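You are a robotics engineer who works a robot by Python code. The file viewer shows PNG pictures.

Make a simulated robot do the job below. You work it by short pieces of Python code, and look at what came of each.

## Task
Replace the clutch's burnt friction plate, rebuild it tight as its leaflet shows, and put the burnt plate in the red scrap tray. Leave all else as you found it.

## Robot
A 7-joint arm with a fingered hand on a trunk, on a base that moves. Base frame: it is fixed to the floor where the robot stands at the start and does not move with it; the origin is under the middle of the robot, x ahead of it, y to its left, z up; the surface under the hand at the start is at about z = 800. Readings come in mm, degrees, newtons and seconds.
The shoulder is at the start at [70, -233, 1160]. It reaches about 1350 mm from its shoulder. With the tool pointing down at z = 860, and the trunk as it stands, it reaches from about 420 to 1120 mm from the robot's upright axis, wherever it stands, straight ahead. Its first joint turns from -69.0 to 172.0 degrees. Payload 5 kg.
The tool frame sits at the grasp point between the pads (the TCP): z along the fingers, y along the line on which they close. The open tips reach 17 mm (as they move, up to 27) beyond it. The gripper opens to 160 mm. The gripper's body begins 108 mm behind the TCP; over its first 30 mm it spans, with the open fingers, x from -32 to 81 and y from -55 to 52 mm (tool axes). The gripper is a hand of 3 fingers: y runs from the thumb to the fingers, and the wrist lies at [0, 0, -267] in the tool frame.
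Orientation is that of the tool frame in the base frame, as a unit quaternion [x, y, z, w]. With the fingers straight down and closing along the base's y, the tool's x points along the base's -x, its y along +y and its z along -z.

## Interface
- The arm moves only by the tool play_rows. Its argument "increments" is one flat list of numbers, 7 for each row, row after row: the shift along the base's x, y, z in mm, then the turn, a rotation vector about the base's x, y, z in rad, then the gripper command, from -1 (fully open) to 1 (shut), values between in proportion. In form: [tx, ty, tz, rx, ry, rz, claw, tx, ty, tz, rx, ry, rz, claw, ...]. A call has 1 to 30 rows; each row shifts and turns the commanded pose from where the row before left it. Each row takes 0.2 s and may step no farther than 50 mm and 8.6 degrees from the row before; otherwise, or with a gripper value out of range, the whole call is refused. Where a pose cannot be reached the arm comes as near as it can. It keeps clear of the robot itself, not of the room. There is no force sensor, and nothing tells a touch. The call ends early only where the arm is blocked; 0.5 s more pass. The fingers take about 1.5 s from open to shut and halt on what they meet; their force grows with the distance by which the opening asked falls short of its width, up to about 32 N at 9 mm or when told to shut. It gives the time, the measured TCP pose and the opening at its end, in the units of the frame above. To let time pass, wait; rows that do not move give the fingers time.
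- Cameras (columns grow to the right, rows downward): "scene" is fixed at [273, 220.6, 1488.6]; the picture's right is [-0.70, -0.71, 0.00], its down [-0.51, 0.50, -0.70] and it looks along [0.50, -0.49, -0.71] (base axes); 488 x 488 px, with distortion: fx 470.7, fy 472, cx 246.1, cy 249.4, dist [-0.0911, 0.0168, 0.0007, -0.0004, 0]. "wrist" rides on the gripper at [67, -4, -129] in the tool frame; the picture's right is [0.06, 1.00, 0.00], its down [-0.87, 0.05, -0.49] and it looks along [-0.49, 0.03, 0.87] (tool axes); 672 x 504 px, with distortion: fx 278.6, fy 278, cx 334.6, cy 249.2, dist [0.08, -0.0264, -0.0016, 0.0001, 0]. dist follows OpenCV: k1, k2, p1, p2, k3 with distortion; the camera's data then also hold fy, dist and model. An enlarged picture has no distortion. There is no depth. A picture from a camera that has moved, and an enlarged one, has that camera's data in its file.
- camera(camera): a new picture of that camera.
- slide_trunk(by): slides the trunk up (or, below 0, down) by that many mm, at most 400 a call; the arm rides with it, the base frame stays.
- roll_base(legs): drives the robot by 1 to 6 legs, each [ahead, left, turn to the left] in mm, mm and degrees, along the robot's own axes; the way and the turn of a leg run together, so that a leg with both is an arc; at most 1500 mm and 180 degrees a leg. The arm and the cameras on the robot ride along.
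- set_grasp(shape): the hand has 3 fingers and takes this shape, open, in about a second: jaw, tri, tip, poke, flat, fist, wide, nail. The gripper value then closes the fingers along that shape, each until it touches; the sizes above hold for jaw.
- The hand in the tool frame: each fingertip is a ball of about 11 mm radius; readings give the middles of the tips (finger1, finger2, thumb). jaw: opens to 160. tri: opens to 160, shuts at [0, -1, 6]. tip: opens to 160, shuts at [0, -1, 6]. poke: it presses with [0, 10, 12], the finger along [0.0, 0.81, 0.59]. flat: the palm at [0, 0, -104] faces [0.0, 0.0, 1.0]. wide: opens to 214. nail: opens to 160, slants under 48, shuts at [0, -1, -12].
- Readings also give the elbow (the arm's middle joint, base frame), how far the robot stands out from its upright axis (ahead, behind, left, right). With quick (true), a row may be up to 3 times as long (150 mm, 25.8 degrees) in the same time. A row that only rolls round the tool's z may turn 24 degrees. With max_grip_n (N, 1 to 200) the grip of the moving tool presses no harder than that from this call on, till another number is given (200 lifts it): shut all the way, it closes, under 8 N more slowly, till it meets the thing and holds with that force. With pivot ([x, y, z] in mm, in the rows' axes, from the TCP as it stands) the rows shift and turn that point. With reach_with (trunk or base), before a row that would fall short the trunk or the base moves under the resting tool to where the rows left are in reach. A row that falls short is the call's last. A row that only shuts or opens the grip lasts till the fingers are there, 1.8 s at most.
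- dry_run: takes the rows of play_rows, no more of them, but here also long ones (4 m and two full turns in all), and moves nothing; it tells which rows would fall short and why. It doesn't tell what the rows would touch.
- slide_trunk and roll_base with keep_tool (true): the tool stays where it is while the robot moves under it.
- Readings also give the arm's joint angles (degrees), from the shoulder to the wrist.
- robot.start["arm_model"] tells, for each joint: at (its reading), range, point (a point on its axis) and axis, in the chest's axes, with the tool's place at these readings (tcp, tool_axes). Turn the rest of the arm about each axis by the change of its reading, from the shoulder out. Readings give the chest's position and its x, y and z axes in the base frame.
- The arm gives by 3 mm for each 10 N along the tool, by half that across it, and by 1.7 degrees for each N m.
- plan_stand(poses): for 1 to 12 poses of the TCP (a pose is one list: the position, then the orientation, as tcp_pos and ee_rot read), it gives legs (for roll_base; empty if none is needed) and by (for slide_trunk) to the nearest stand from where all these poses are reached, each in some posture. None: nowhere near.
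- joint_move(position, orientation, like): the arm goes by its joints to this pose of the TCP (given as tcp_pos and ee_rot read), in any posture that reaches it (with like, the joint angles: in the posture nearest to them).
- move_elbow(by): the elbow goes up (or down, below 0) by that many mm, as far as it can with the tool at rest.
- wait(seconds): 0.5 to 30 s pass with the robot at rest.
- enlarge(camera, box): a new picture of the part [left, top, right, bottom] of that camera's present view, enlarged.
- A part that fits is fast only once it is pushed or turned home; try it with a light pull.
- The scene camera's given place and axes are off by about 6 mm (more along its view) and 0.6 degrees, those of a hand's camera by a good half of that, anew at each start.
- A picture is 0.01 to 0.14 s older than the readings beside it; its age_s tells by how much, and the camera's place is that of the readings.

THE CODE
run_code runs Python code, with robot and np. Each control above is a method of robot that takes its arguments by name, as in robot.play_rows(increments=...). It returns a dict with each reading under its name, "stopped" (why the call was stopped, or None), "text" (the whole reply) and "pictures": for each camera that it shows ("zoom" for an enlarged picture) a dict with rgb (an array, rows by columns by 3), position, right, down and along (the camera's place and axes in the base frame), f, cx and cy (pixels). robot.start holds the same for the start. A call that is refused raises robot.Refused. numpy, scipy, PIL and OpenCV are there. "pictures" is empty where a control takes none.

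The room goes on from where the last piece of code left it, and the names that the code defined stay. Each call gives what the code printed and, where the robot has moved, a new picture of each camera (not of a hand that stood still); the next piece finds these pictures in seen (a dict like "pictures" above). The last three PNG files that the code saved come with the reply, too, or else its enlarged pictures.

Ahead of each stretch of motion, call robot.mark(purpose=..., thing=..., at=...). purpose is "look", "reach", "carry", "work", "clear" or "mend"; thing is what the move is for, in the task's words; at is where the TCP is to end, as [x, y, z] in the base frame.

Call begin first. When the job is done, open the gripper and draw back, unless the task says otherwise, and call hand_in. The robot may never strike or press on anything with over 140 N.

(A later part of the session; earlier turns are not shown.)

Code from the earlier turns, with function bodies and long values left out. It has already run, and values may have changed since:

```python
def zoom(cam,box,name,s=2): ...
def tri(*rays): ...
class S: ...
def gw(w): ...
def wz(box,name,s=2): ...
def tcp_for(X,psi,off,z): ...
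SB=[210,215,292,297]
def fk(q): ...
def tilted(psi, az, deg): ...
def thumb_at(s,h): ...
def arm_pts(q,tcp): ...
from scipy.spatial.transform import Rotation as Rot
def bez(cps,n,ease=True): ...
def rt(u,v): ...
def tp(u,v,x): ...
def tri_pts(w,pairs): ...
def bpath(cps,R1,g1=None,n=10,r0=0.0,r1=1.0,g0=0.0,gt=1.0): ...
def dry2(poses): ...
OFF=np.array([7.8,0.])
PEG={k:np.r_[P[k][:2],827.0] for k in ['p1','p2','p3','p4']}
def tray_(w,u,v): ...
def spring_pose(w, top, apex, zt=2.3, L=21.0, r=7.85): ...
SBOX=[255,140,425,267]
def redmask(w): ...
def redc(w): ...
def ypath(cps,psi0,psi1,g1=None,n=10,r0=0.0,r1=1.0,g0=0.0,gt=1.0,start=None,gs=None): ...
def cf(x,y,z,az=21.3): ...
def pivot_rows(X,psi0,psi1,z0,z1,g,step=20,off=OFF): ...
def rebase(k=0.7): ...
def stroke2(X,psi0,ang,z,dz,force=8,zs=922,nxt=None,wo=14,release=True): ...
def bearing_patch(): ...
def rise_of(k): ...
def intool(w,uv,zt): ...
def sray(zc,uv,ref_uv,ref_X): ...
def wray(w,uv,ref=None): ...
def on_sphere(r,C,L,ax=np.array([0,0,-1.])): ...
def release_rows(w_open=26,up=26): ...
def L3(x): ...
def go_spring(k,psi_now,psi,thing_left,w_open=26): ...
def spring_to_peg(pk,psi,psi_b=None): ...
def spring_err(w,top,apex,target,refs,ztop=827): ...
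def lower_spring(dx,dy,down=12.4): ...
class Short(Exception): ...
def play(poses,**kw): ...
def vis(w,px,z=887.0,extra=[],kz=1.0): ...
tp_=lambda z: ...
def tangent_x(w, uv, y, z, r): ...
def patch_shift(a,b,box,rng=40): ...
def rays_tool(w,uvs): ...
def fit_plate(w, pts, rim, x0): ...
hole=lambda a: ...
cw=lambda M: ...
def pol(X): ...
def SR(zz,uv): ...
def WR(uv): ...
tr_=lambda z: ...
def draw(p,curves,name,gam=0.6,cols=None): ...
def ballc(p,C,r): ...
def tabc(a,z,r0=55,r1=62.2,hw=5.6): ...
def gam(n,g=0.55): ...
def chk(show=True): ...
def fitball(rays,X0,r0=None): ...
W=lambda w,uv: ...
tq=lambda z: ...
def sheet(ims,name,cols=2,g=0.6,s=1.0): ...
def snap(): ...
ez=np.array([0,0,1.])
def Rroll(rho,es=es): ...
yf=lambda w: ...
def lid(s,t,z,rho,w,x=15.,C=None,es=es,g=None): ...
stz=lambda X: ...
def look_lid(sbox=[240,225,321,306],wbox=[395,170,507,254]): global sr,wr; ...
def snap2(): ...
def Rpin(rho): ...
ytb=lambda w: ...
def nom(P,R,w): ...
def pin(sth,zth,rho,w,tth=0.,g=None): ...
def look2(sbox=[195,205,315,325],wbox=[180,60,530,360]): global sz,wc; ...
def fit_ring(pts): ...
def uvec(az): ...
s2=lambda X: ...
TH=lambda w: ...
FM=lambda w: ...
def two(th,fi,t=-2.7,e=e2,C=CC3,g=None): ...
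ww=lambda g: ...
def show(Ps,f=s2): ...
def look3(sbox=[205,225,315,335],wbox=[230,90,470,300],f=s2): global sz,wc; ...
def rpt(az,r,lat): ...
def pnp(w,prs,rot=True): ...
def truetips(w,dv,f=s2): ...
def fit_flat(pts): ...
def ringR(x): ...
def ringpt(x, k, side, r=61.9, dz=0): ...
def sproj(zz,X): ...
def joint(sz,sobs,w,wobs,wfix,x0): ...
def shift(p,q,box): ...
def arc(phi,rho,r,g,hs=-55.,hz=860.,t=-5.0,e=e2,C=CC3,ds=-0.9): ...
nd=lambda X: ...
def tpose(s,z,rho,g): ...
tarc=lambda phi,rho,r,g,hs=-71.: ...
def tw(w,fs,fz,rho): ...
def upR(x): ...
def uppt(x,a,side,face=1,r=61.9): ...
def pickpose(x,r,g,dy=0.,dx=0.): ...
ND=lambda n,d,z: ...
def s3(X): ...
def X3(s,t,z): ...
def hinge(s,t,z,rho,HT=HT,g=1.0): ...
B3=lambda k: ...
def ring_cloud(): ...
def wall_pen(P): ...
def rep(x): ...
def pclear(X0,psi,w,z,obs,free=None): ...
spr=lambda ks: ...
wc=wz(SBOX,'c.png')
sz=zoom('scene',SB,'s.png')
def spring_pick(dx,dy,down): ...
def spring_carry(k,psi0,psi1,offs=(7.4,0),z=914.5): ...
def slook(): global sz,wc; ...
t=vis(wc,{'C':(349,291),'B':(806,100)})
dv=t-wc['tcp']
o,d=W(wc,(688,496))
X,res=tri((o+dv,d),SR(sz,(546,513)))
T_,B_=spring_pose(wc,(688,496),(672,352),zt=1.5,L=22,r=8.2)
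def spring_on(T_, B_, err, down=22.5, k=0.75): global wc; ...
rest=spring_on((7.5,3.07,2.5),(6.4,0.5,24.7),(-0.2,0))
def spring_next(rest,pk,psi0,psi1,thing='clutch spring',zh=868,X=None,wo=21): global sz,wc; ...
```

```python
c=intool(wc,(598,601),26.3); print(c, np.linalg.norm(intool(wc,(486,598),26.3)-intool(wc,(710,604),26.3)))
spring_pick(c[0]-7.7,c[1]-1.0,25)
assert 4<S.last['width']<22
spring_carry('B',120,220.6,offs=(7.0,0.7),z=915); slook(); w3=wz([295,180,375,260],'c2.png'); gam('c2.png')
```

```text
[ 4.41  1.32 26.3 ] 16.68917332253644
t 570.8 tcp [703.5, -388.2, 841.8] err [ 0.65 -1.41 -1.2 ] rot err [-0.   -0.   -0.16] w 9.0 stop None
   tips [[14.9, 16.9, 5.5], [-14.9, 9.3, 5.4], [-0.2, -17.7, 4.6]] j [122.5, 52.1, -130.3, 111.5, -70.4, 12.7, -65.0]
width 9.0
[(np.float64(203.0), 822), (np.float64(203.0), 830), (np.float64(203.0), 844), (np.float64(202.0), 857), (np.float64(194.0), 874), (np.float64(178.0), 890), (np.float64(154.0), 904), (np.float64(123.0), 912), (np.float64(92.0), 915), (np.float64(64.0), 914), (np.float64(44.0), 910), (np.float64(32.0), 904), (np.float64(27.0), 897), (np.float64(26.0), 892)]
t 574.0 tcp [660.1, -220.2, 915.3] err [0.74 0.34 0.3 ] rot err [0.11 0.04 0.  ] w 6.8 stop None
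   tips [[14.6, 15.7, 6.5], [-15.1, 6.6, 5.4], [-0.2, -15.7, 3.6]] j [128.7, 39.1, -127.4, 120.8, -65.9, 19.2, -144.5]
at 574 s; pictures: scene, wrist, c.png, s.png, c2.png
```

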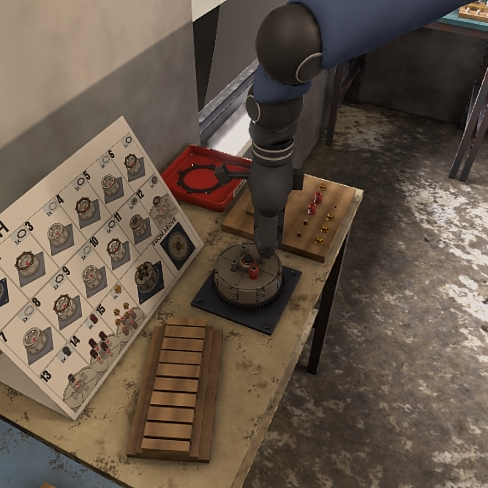

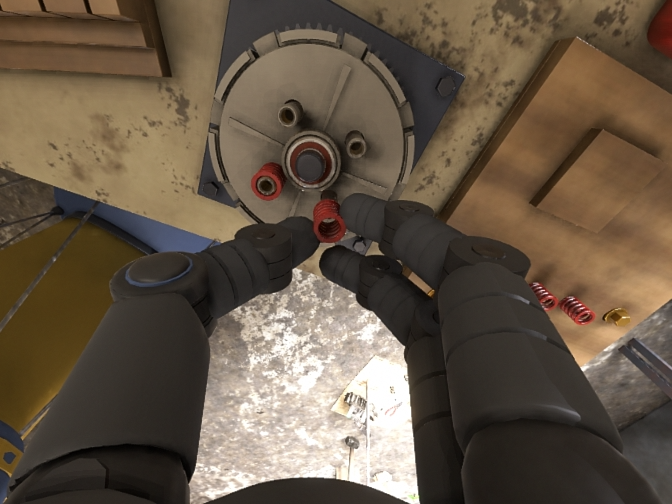

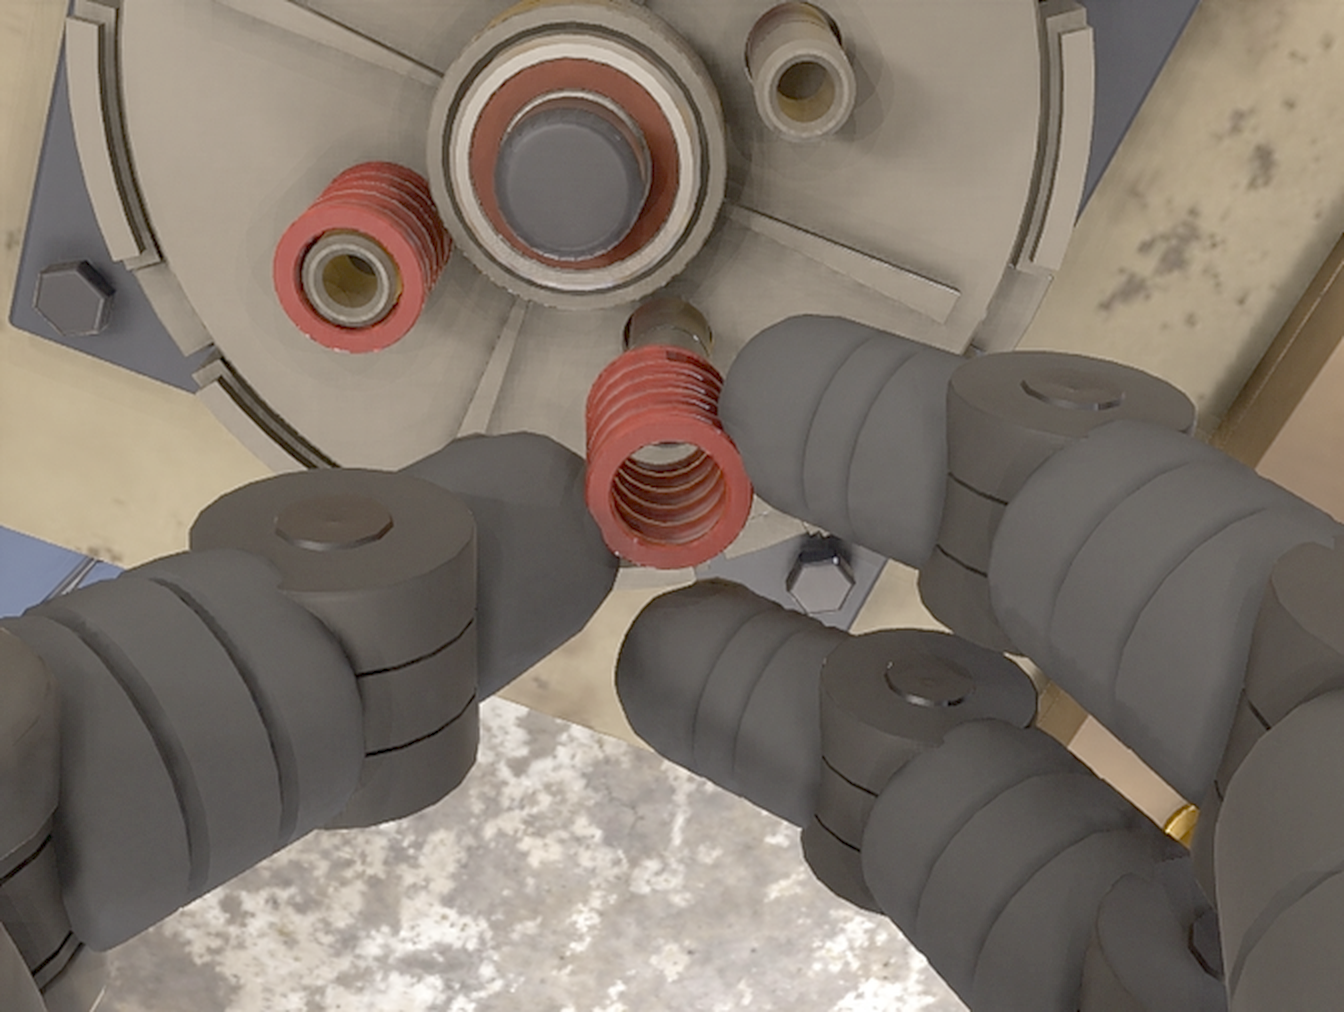

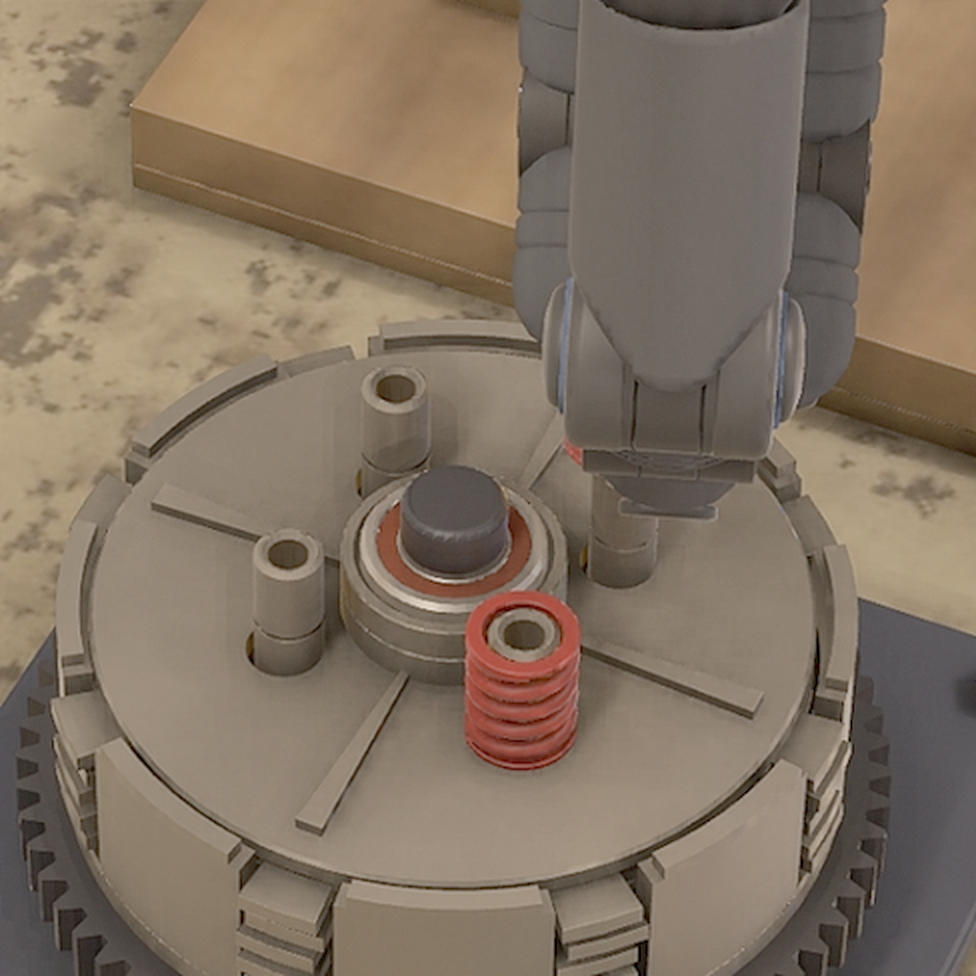

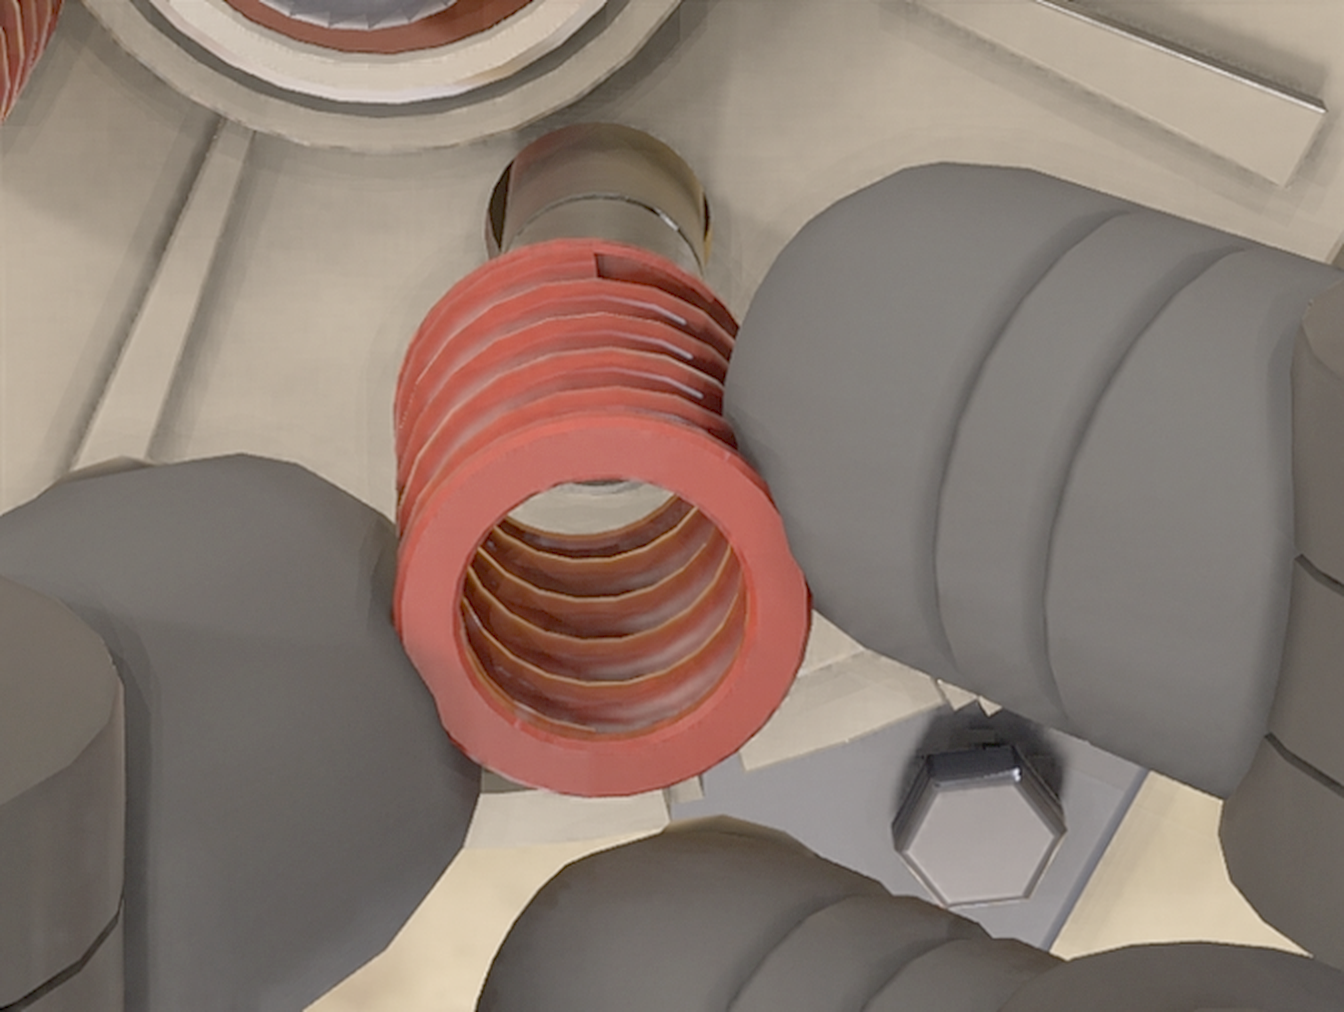

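```python
def smeas(k,px,top,apex,zt=2.0,L=22.3):
    t=vis(wc,px)
    T_=intool(w3,top,zt); B_=intool(w3,apex,zt+L)-[8.35,0,0]
    P_=wc['Rt'].inv().apply(B3(k)-t)
    print('top',np.round(T_,2),'foot',np.round(B_,2),'post',np.round(P_,2),'err',np.round(P_-B_,2))
    return T_,B_,P_-B_
T_,B_,e=smeas('B',{'D':(349,279),'A':(804,91)},(603,610),(585,238))
print('top OD',np.linalg.norm(intool(w3,(393,604),2)-intool(w3,(813,616),2)))
print('left/right of foot',intool(w3,(394,420),24.3))
```

```text
dv [ 0.84 -1.78 -0.04] res [np.float64(0.07), np.float64(0.07)] true tcp [ 660.1 -221.2  915.4] vs cmd [ 0.7 -0.7  0.4]
top [7.85 0.99 2.  ] foot [ 7.24 -0.59 24.3 ] post [ 6.83 -0.27 28.45] err [-0.41  0.32  4.15]
top OD 16.94849203810239
left/right of foot [ 6.35 -8.94 24.3 ]
at 574 s; pictures: none, as the robot has not moved
```

```python
def spring_on(T_,B_,e,bias=(-0.3,0),k=0.75):
    R0_=S.R; ax=R0_.apply(np.array(B_)-np.array(T_)); ax/=np.linalg.norm(ax)
    rv=np.cross(ax,-ez); rv=rv/np.linalg.norm(rv)*np.arccos(-ax[2])*k; print('lean',np.degrees(np.linalg.norm(rv)).round(1))
    F=S.p+R0_.apply(B_)+R0_.apply([e[0]+bias[0],e[1]+bias[1],0]); gp=e[2]
    def pose(dz,f):
        R=Rot.from_rotvec(rv*f)*R0_; return (F-[0,0,dz]-R.apply(B_),R,1.0)
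    c0=redc(wz(SBOX,'a3.png'))
    play([pose(0.25*gp,0.2),pose(gp,0.4),pose(gp+2.2,0.55),pose(gp+5.5,0.7)])
    c1=redc(wz(SBOX,'a3.png')); gam('a3.png'); print('in-hand shift',np.round(c1-c0,1))
    return [pose(gp+8.5,0.9),pose(gp+13,1),pose(gp+17.5,1),pose(gp+20.8,1)],np.linalg.norm((c1-c0)[:2])<6
rest,ok=spring_on(T_,B_,e)
if ok: spring_next(rest,'p3',220.6,120)
```

```text
lean 3.3
t 575.2 tcp [657.8, -222.1, 906.3] err [-0.38 -1.31  1.05] rot err [0.04 0.17 0.15] w 6.8 stop None
   tips [[14.6, 15.7, 6.5], [-15.1, 6.6, 5.4], [-0.2, -15.7, 3.6]] j [128.2, 38.9, -127.6, 122.2, -65.8, 16.1, -143.1]
in-hand shift [-0.1  1.2  3.7]
t 576.4 tcp [656.7, -221.7, 889.1] err [-1.12 -1.11 -0.79] rot err [-0.12  0.07  0.15] w 6.8 stop None
   tips [[14.6, 15.7, 6.5], [-15.1, 6.6, 5.4], [-0.2, -15.7, 3.6]] j [126.9, 38.7, -127.8, 122.9, -65.3, 13.4, -142.3]
t 578.3 tcp [657.3, -220.8, 918.3] err [-0.52 -0.21  0.41] rot err [-0.08 -0.04  0.15] w 24.3 stop None
   tips [[15.1, 22.7, 7.2], [-14.6, 21.5, 6.0], [0.1, -24.8, 3.8]] j [129.5, 38.7, -127.5, 122.7, -66.1, 16.2, -142.6]
t 580.6 tcp [717.8, -427.7, 867.0] err [-1.59 -0.82 -1.  ] rot err [-0.   -0.   -0.16] w 20.7 stop None
   tips [[15.3, 21.4, 6.2], [-14.9, 21.4, 6.2], [0.4, -22.1, 4.7]] j [125.0, 53.5, -131.5, 107.7, -72.5, 15.0, -70.6]
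at 581 s; pictures: scene, wrist, a3.png, c.png, s.png
```

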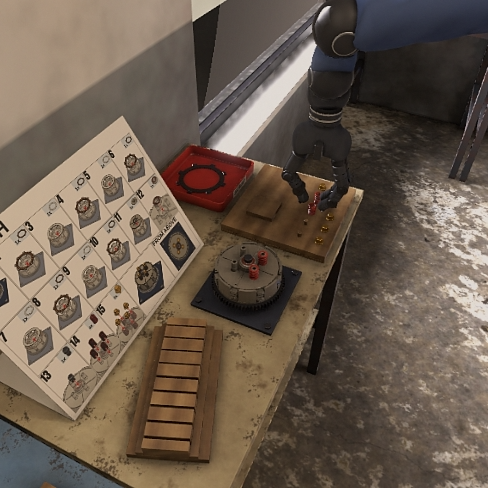

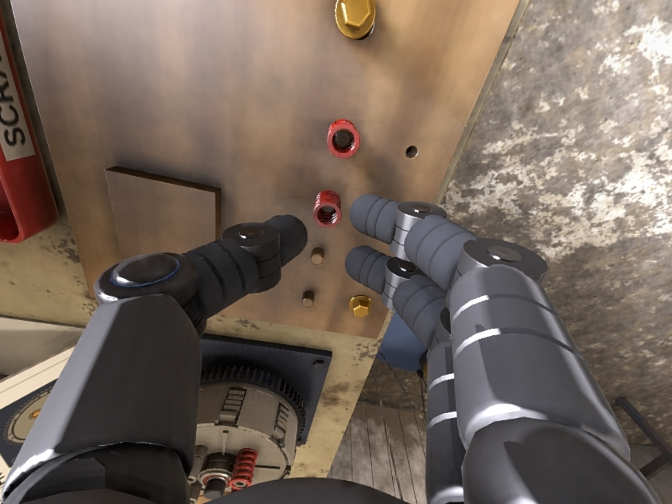

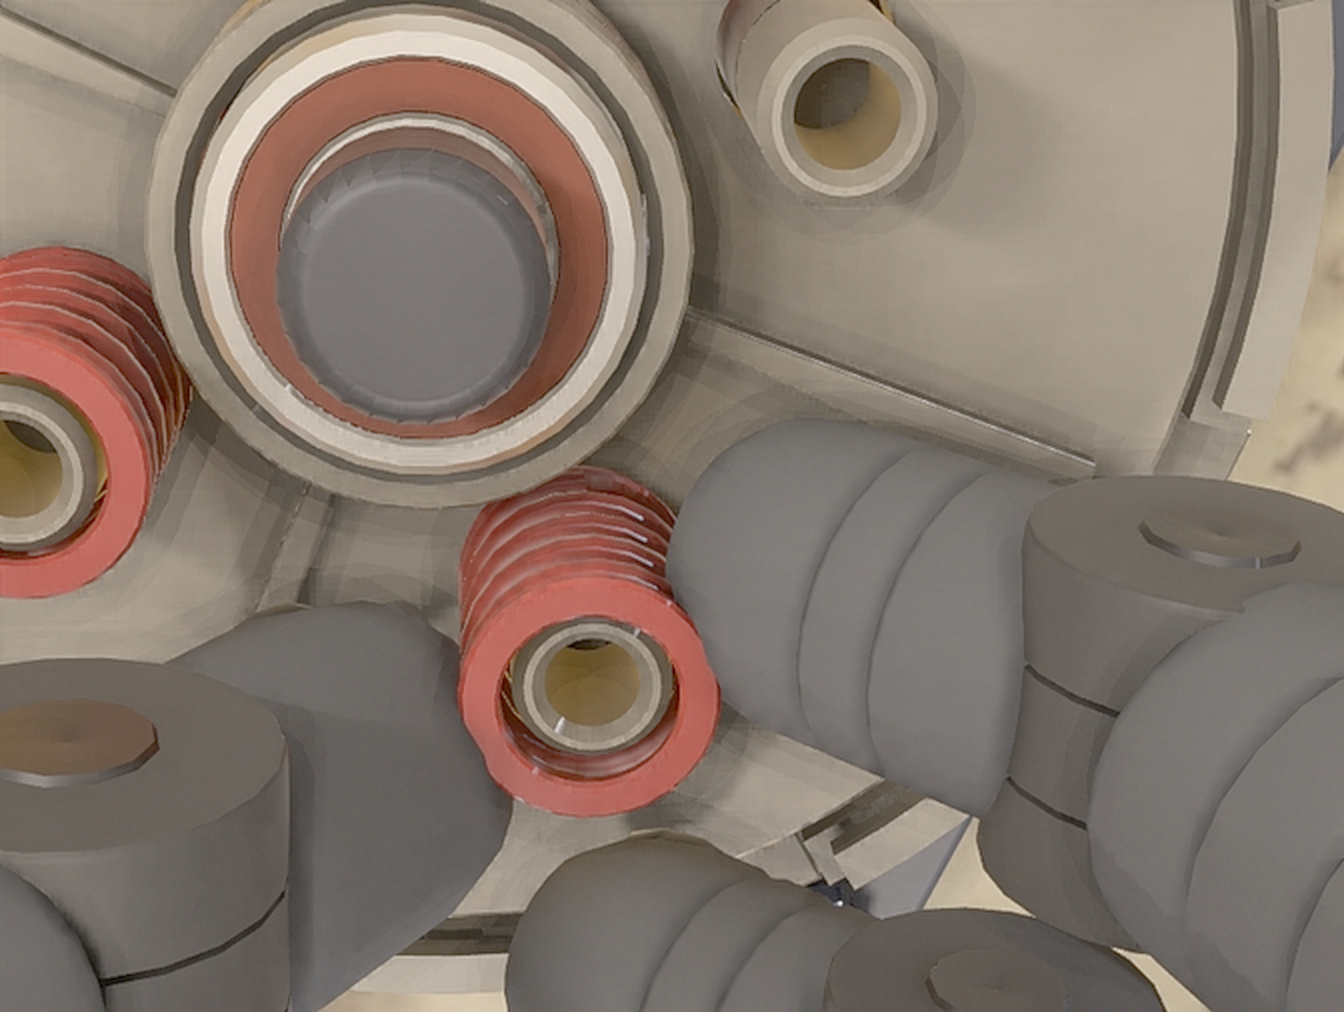

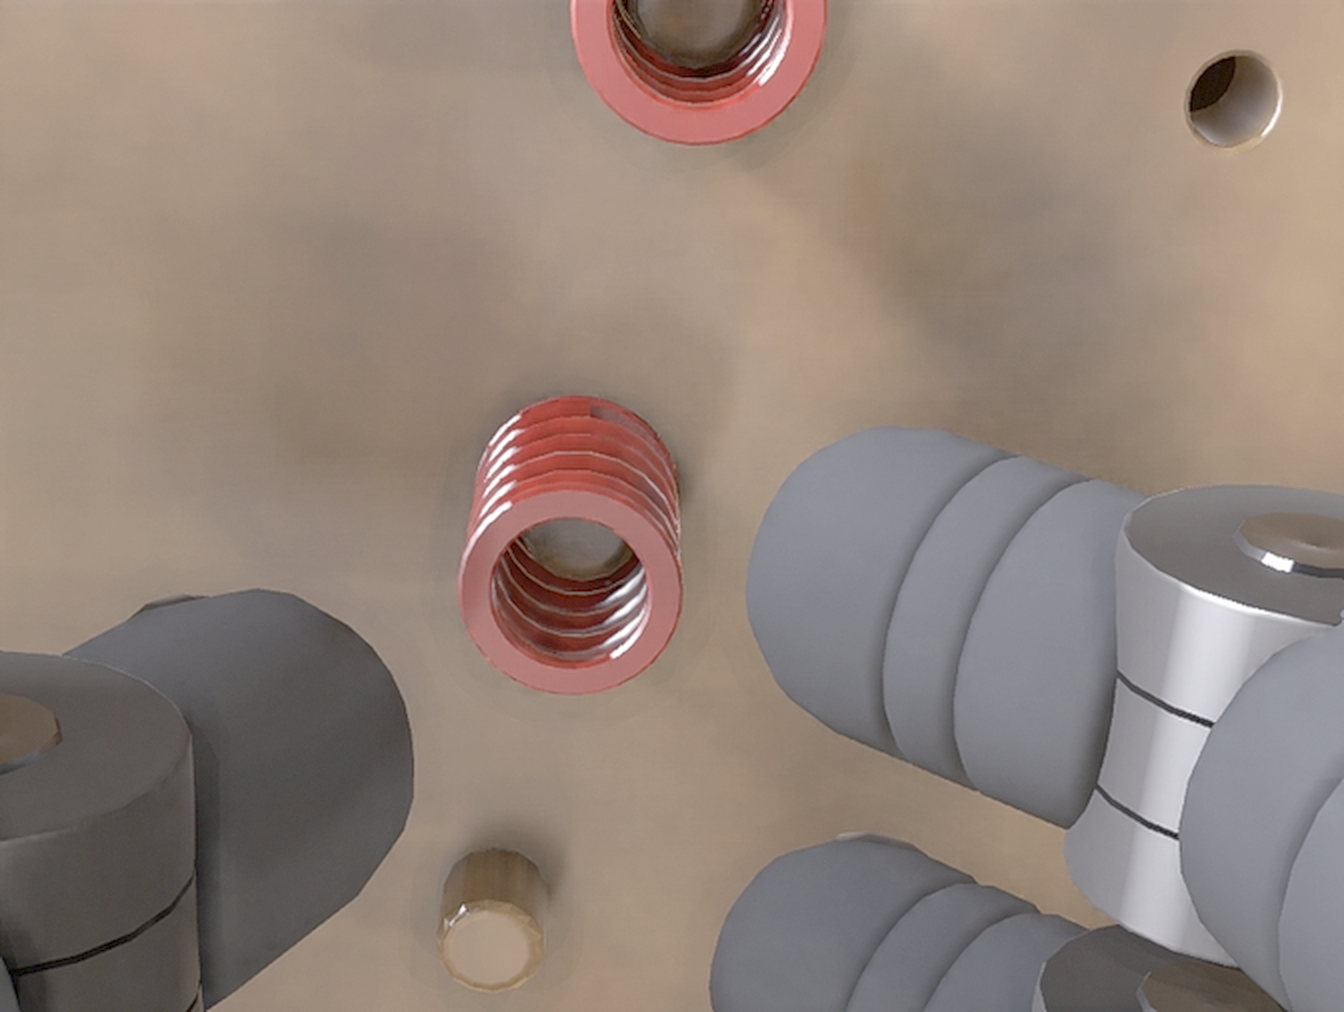

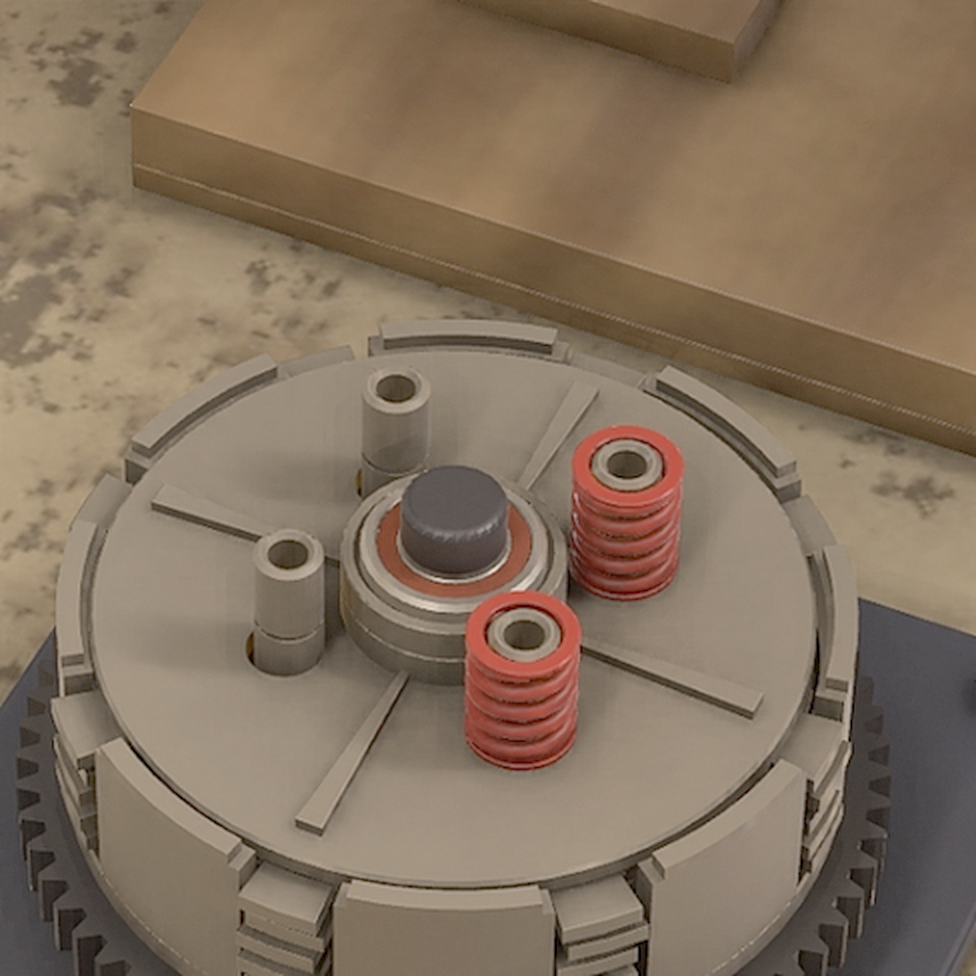

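```python
c=intool(wc,(571,591),26.3); print(c, np.linalg.norm(intool(wc,(459,588),26.3)-intool(wc,(683,594),26.3)))
spring_pick(c[0]-7.7,c[1]-1.0,25)
assert 4<S.last['width']<22
spring_carry('C',120,40.6,offs=(7.0,0),z=915); slook(); w3=wz([295,180,375,260],'c2.png'); gam('c2.png')
```

```text
[ 5.09 -0.73 26.3 ] 16.646826125073108
t 582.7 tcp [719.5, -423.5, 844.0] err [-0.08  0.26  1.  ] rot err [-0. -0. -0.] w 8.7 stop None
   tips [[14.9, 18.8, 6.6], [-14.9, 12.0, 5.6], [-0.2, -16.9, 5.0]] j [122.8, 53.3, -131.4, 107.7, -71.0, 13.4, -70.1]
width 8.7
[(np.float64(243.0), 822), (np.float64(243.0), 830), (np.float64(243.0), 844), (np.float64(240.0), 857), (np.float64(227.0), 874), (np.float64(200.0), 890), (np.float64(160.0), 904), (np.float64(113.0), 912), (np.float64(66.0), 915), (np.float64(29.0), 914), (np.float64(13.0), 910), (np.float64(20.0), 904), (np.float64(26.0), 897), (np.float64(27.0), 892)]
t 585.8 tcp [692.4, -162.9, 915.4] err [-0.01  0.03  0.4 ] rot err [ 0.11  0.04 -0.1 ] w 5.1 stop None
   tips [[15.0, 19.1, 5.9], [-14.5, 4.4, 5.0], [0.4, -12.7, 3.6]] j [121.1, 34.9, -118.0, 115.0, -71.2, 18.7, 36.6]
at 586 s; pictures: scene, wrist, c.png, s.png, c2.png
```

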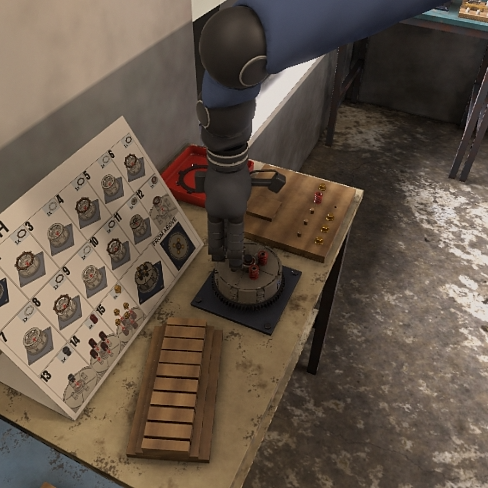

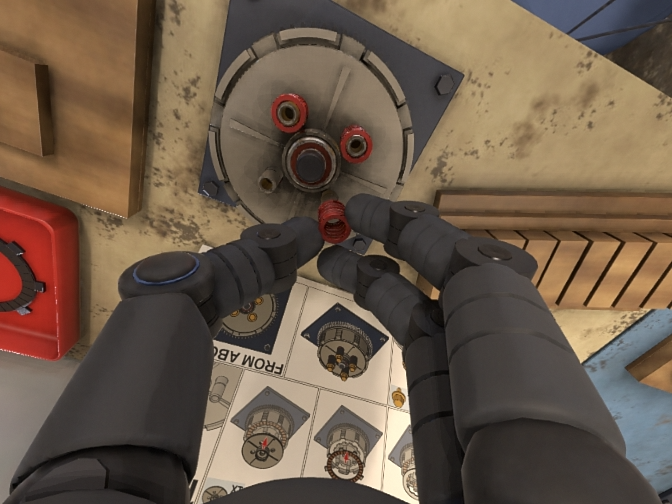

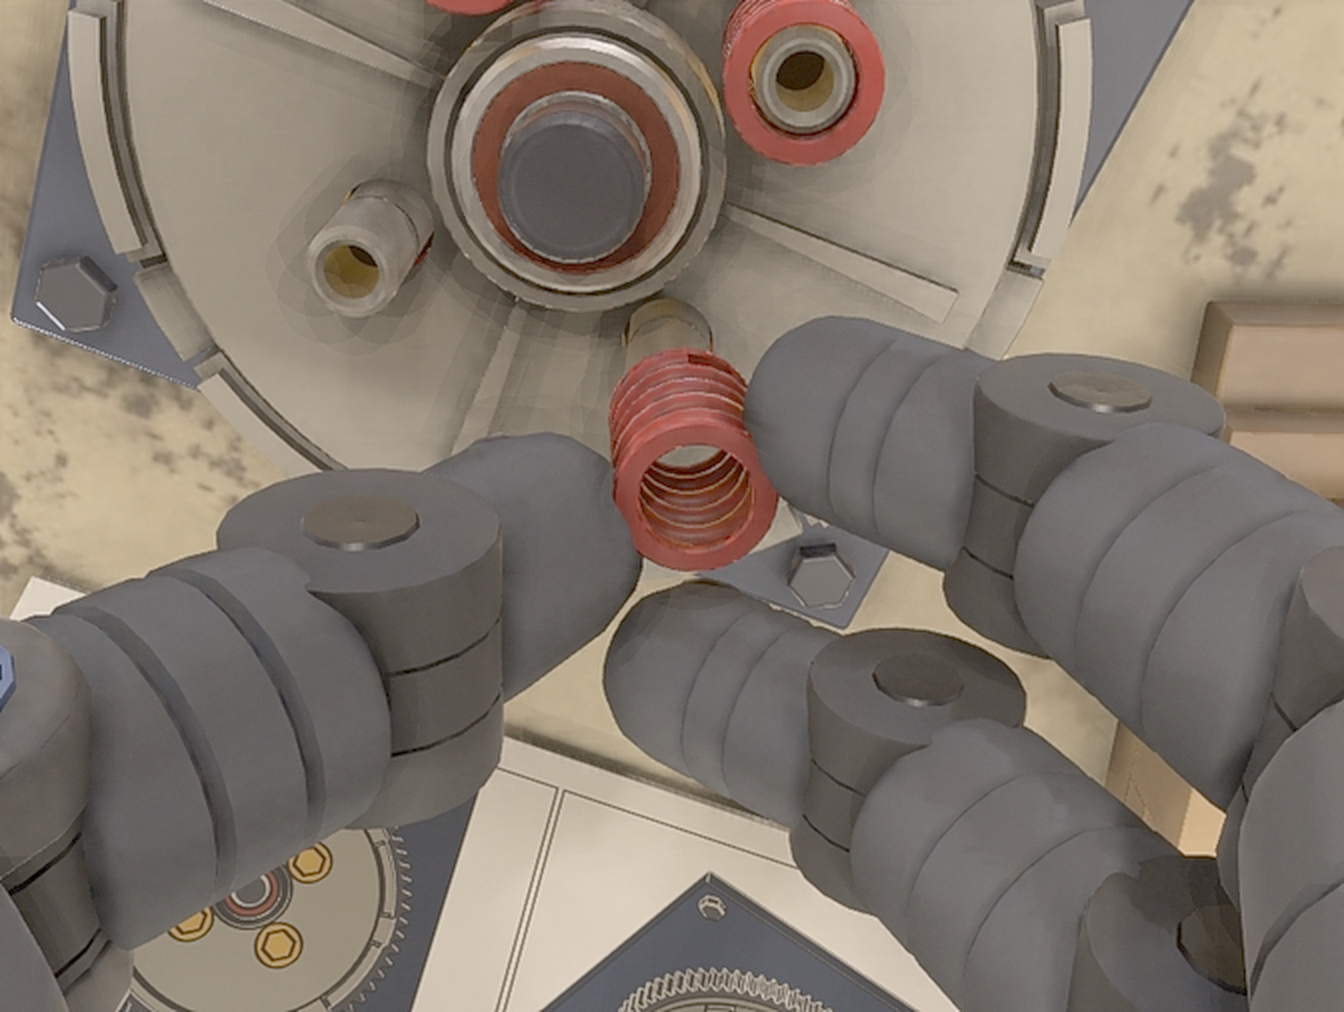

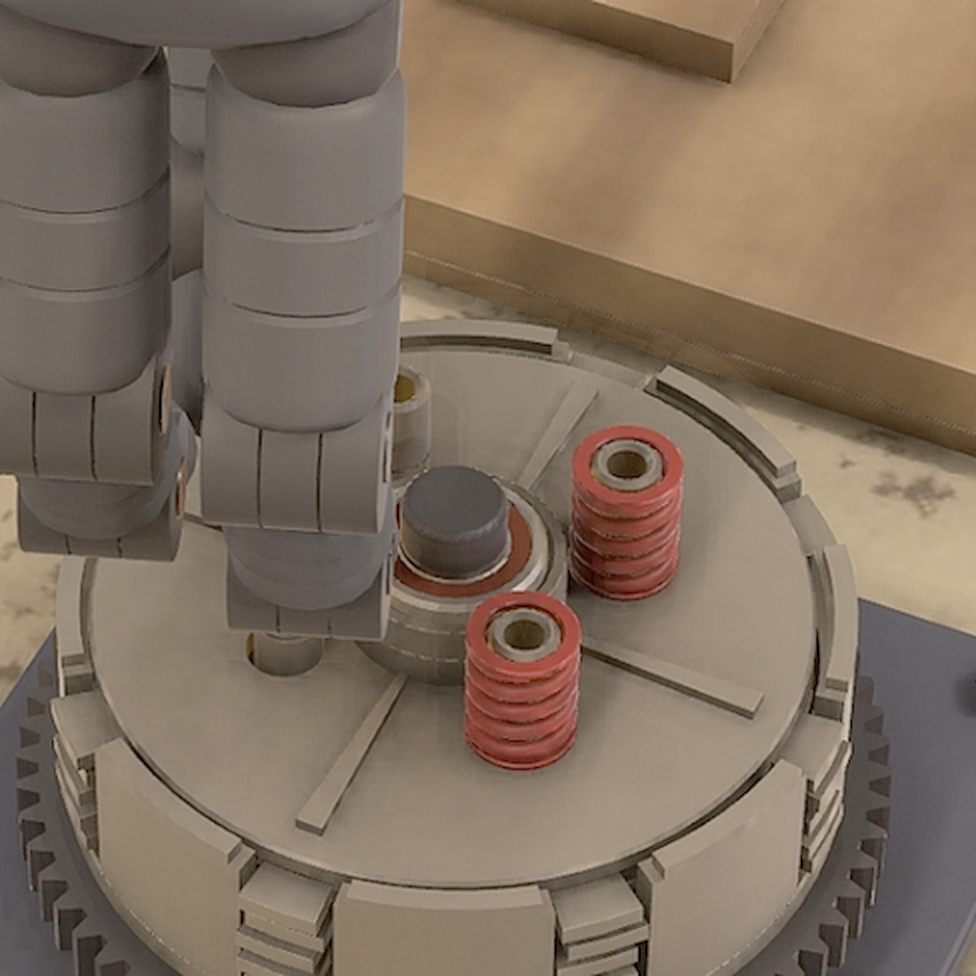

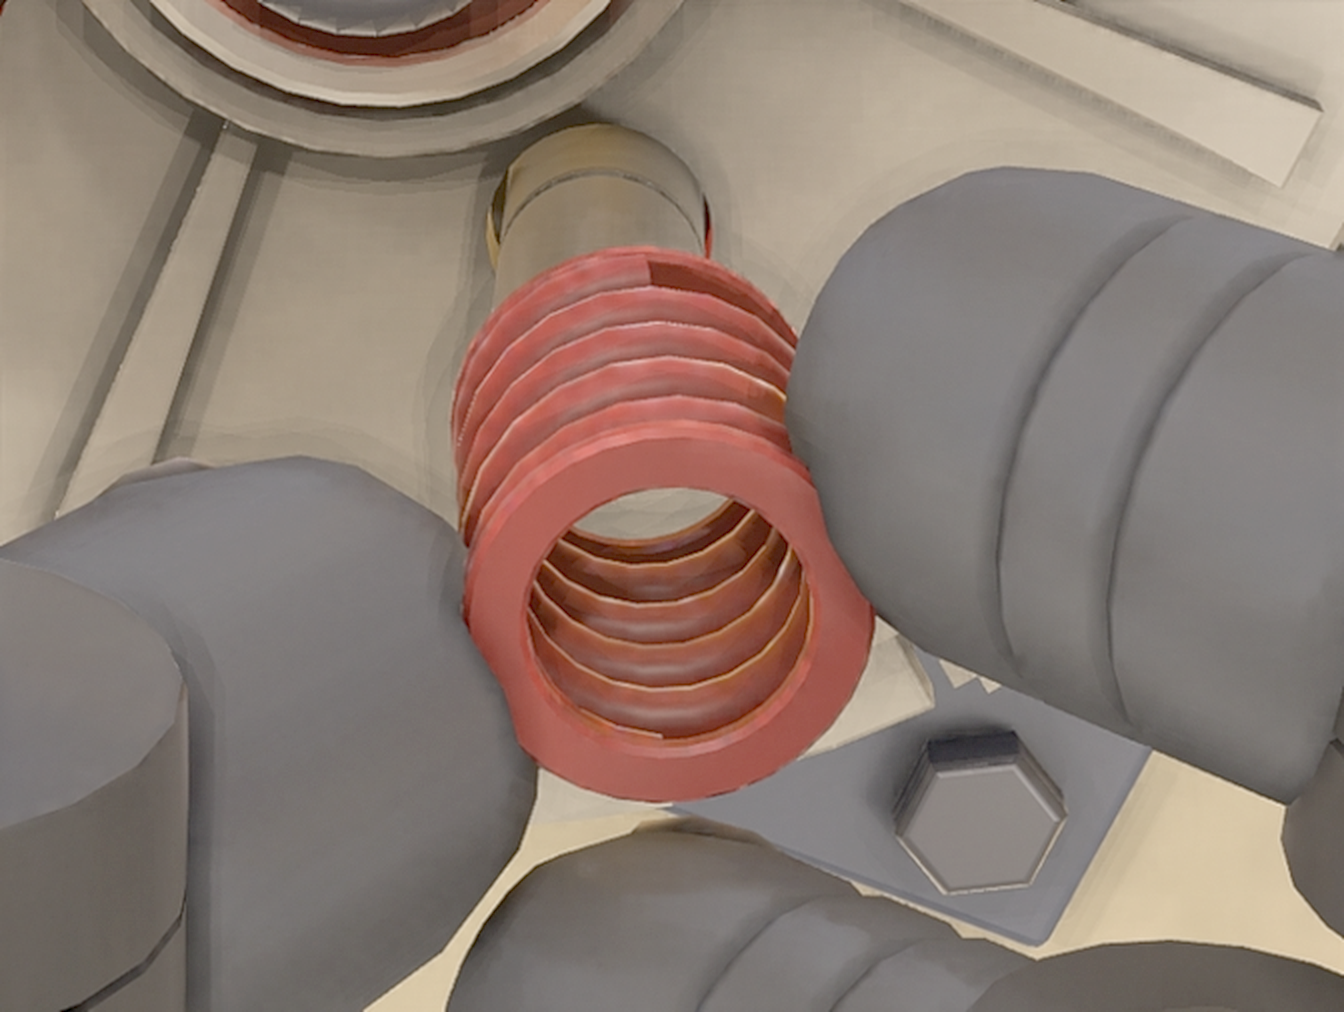

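```python
T_,B_,e=smeas('C',{'A':(351,272),'D':(804,83)},(669,616),(643,246))
assert np.abs(e[:2]).max()<4 and 1<e[2]<7
rest,ok=spring_on(T_,B_,e)
if ok: spring_next(rest,'p4',40.6,-50)
```

```text
dv [-0.34  0.59  1.55] res [np.float64(0.11), np.float64(0.11)] true tcp [ 693.  -162.9  916.5] vs cmd [ 0.5 -0.   1.5]
top [7.74 3.67 2.  ] foot [ 7.01  2.02 24.3 ] post [ 7.38  0.27 29.53] err [ 0.37 -1.76  5.23]
lean 3.5
t 587.1 tcp [695.4, -164.1, 902.9] err [ 0.97  0.64 -1.15] rot err [-0.05 -0.23  0.  ] w 5.1 stop None
   tips [[15.0, 19.1, 5.9], [-14.5, 4.4, 5.0], [0.4, -12.7, 3.6]] j [119.8, 35.2, -118.2, 113.7, -70.8, 19.8, 35.1]
in-hand shift [0.8 0.1 2.9]
t 588.2 tcp [694.9, -165.0, 888.4] err [ 0.08 -0.07 -0.25] rot err [-0.24 -0.21 -0.1 ] w 5.2 stop None
   tips [[15.0, 19.1, 5.9], [-14.5, 4.4, 5.0], [0.4, -12.7, 4.7]] j [118.4, 35.2, -118.4, 113.0, -70.4, 19.7, 34.5]
t 590.1 tcp [695.5, -164.9, 916.2] err [ 0.68  0.03 -0.45] rot err [-0.1  -0.28 -0.11] w 24.7 stop None
   tips [[15.7, 22.5, 6.5], [-15.1, 22.8, 6.5], [-0.5, -23.9, 5.9]] j [120.7, 35.1, -118.2, 112.9, -71.1, 21.9, 34.4]
t 593.1 tcp [741.1, -478.6, 868.9] err [-1.81 -1.21  0.9 ] rot err [ 0.15  0.06 -0.05] w 22.9 stop None
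   tips [[16.1, 20.9, 6.5], [-14.3, 22.1, 5.6], [0.1, -23.5, 5.1]] j [122.6, 55.8, -128.9, 101.4, -75.7, 14.9, 91.4]
at 593 s; pictures: scene, wrist, a3.png, c.png, s.png
```

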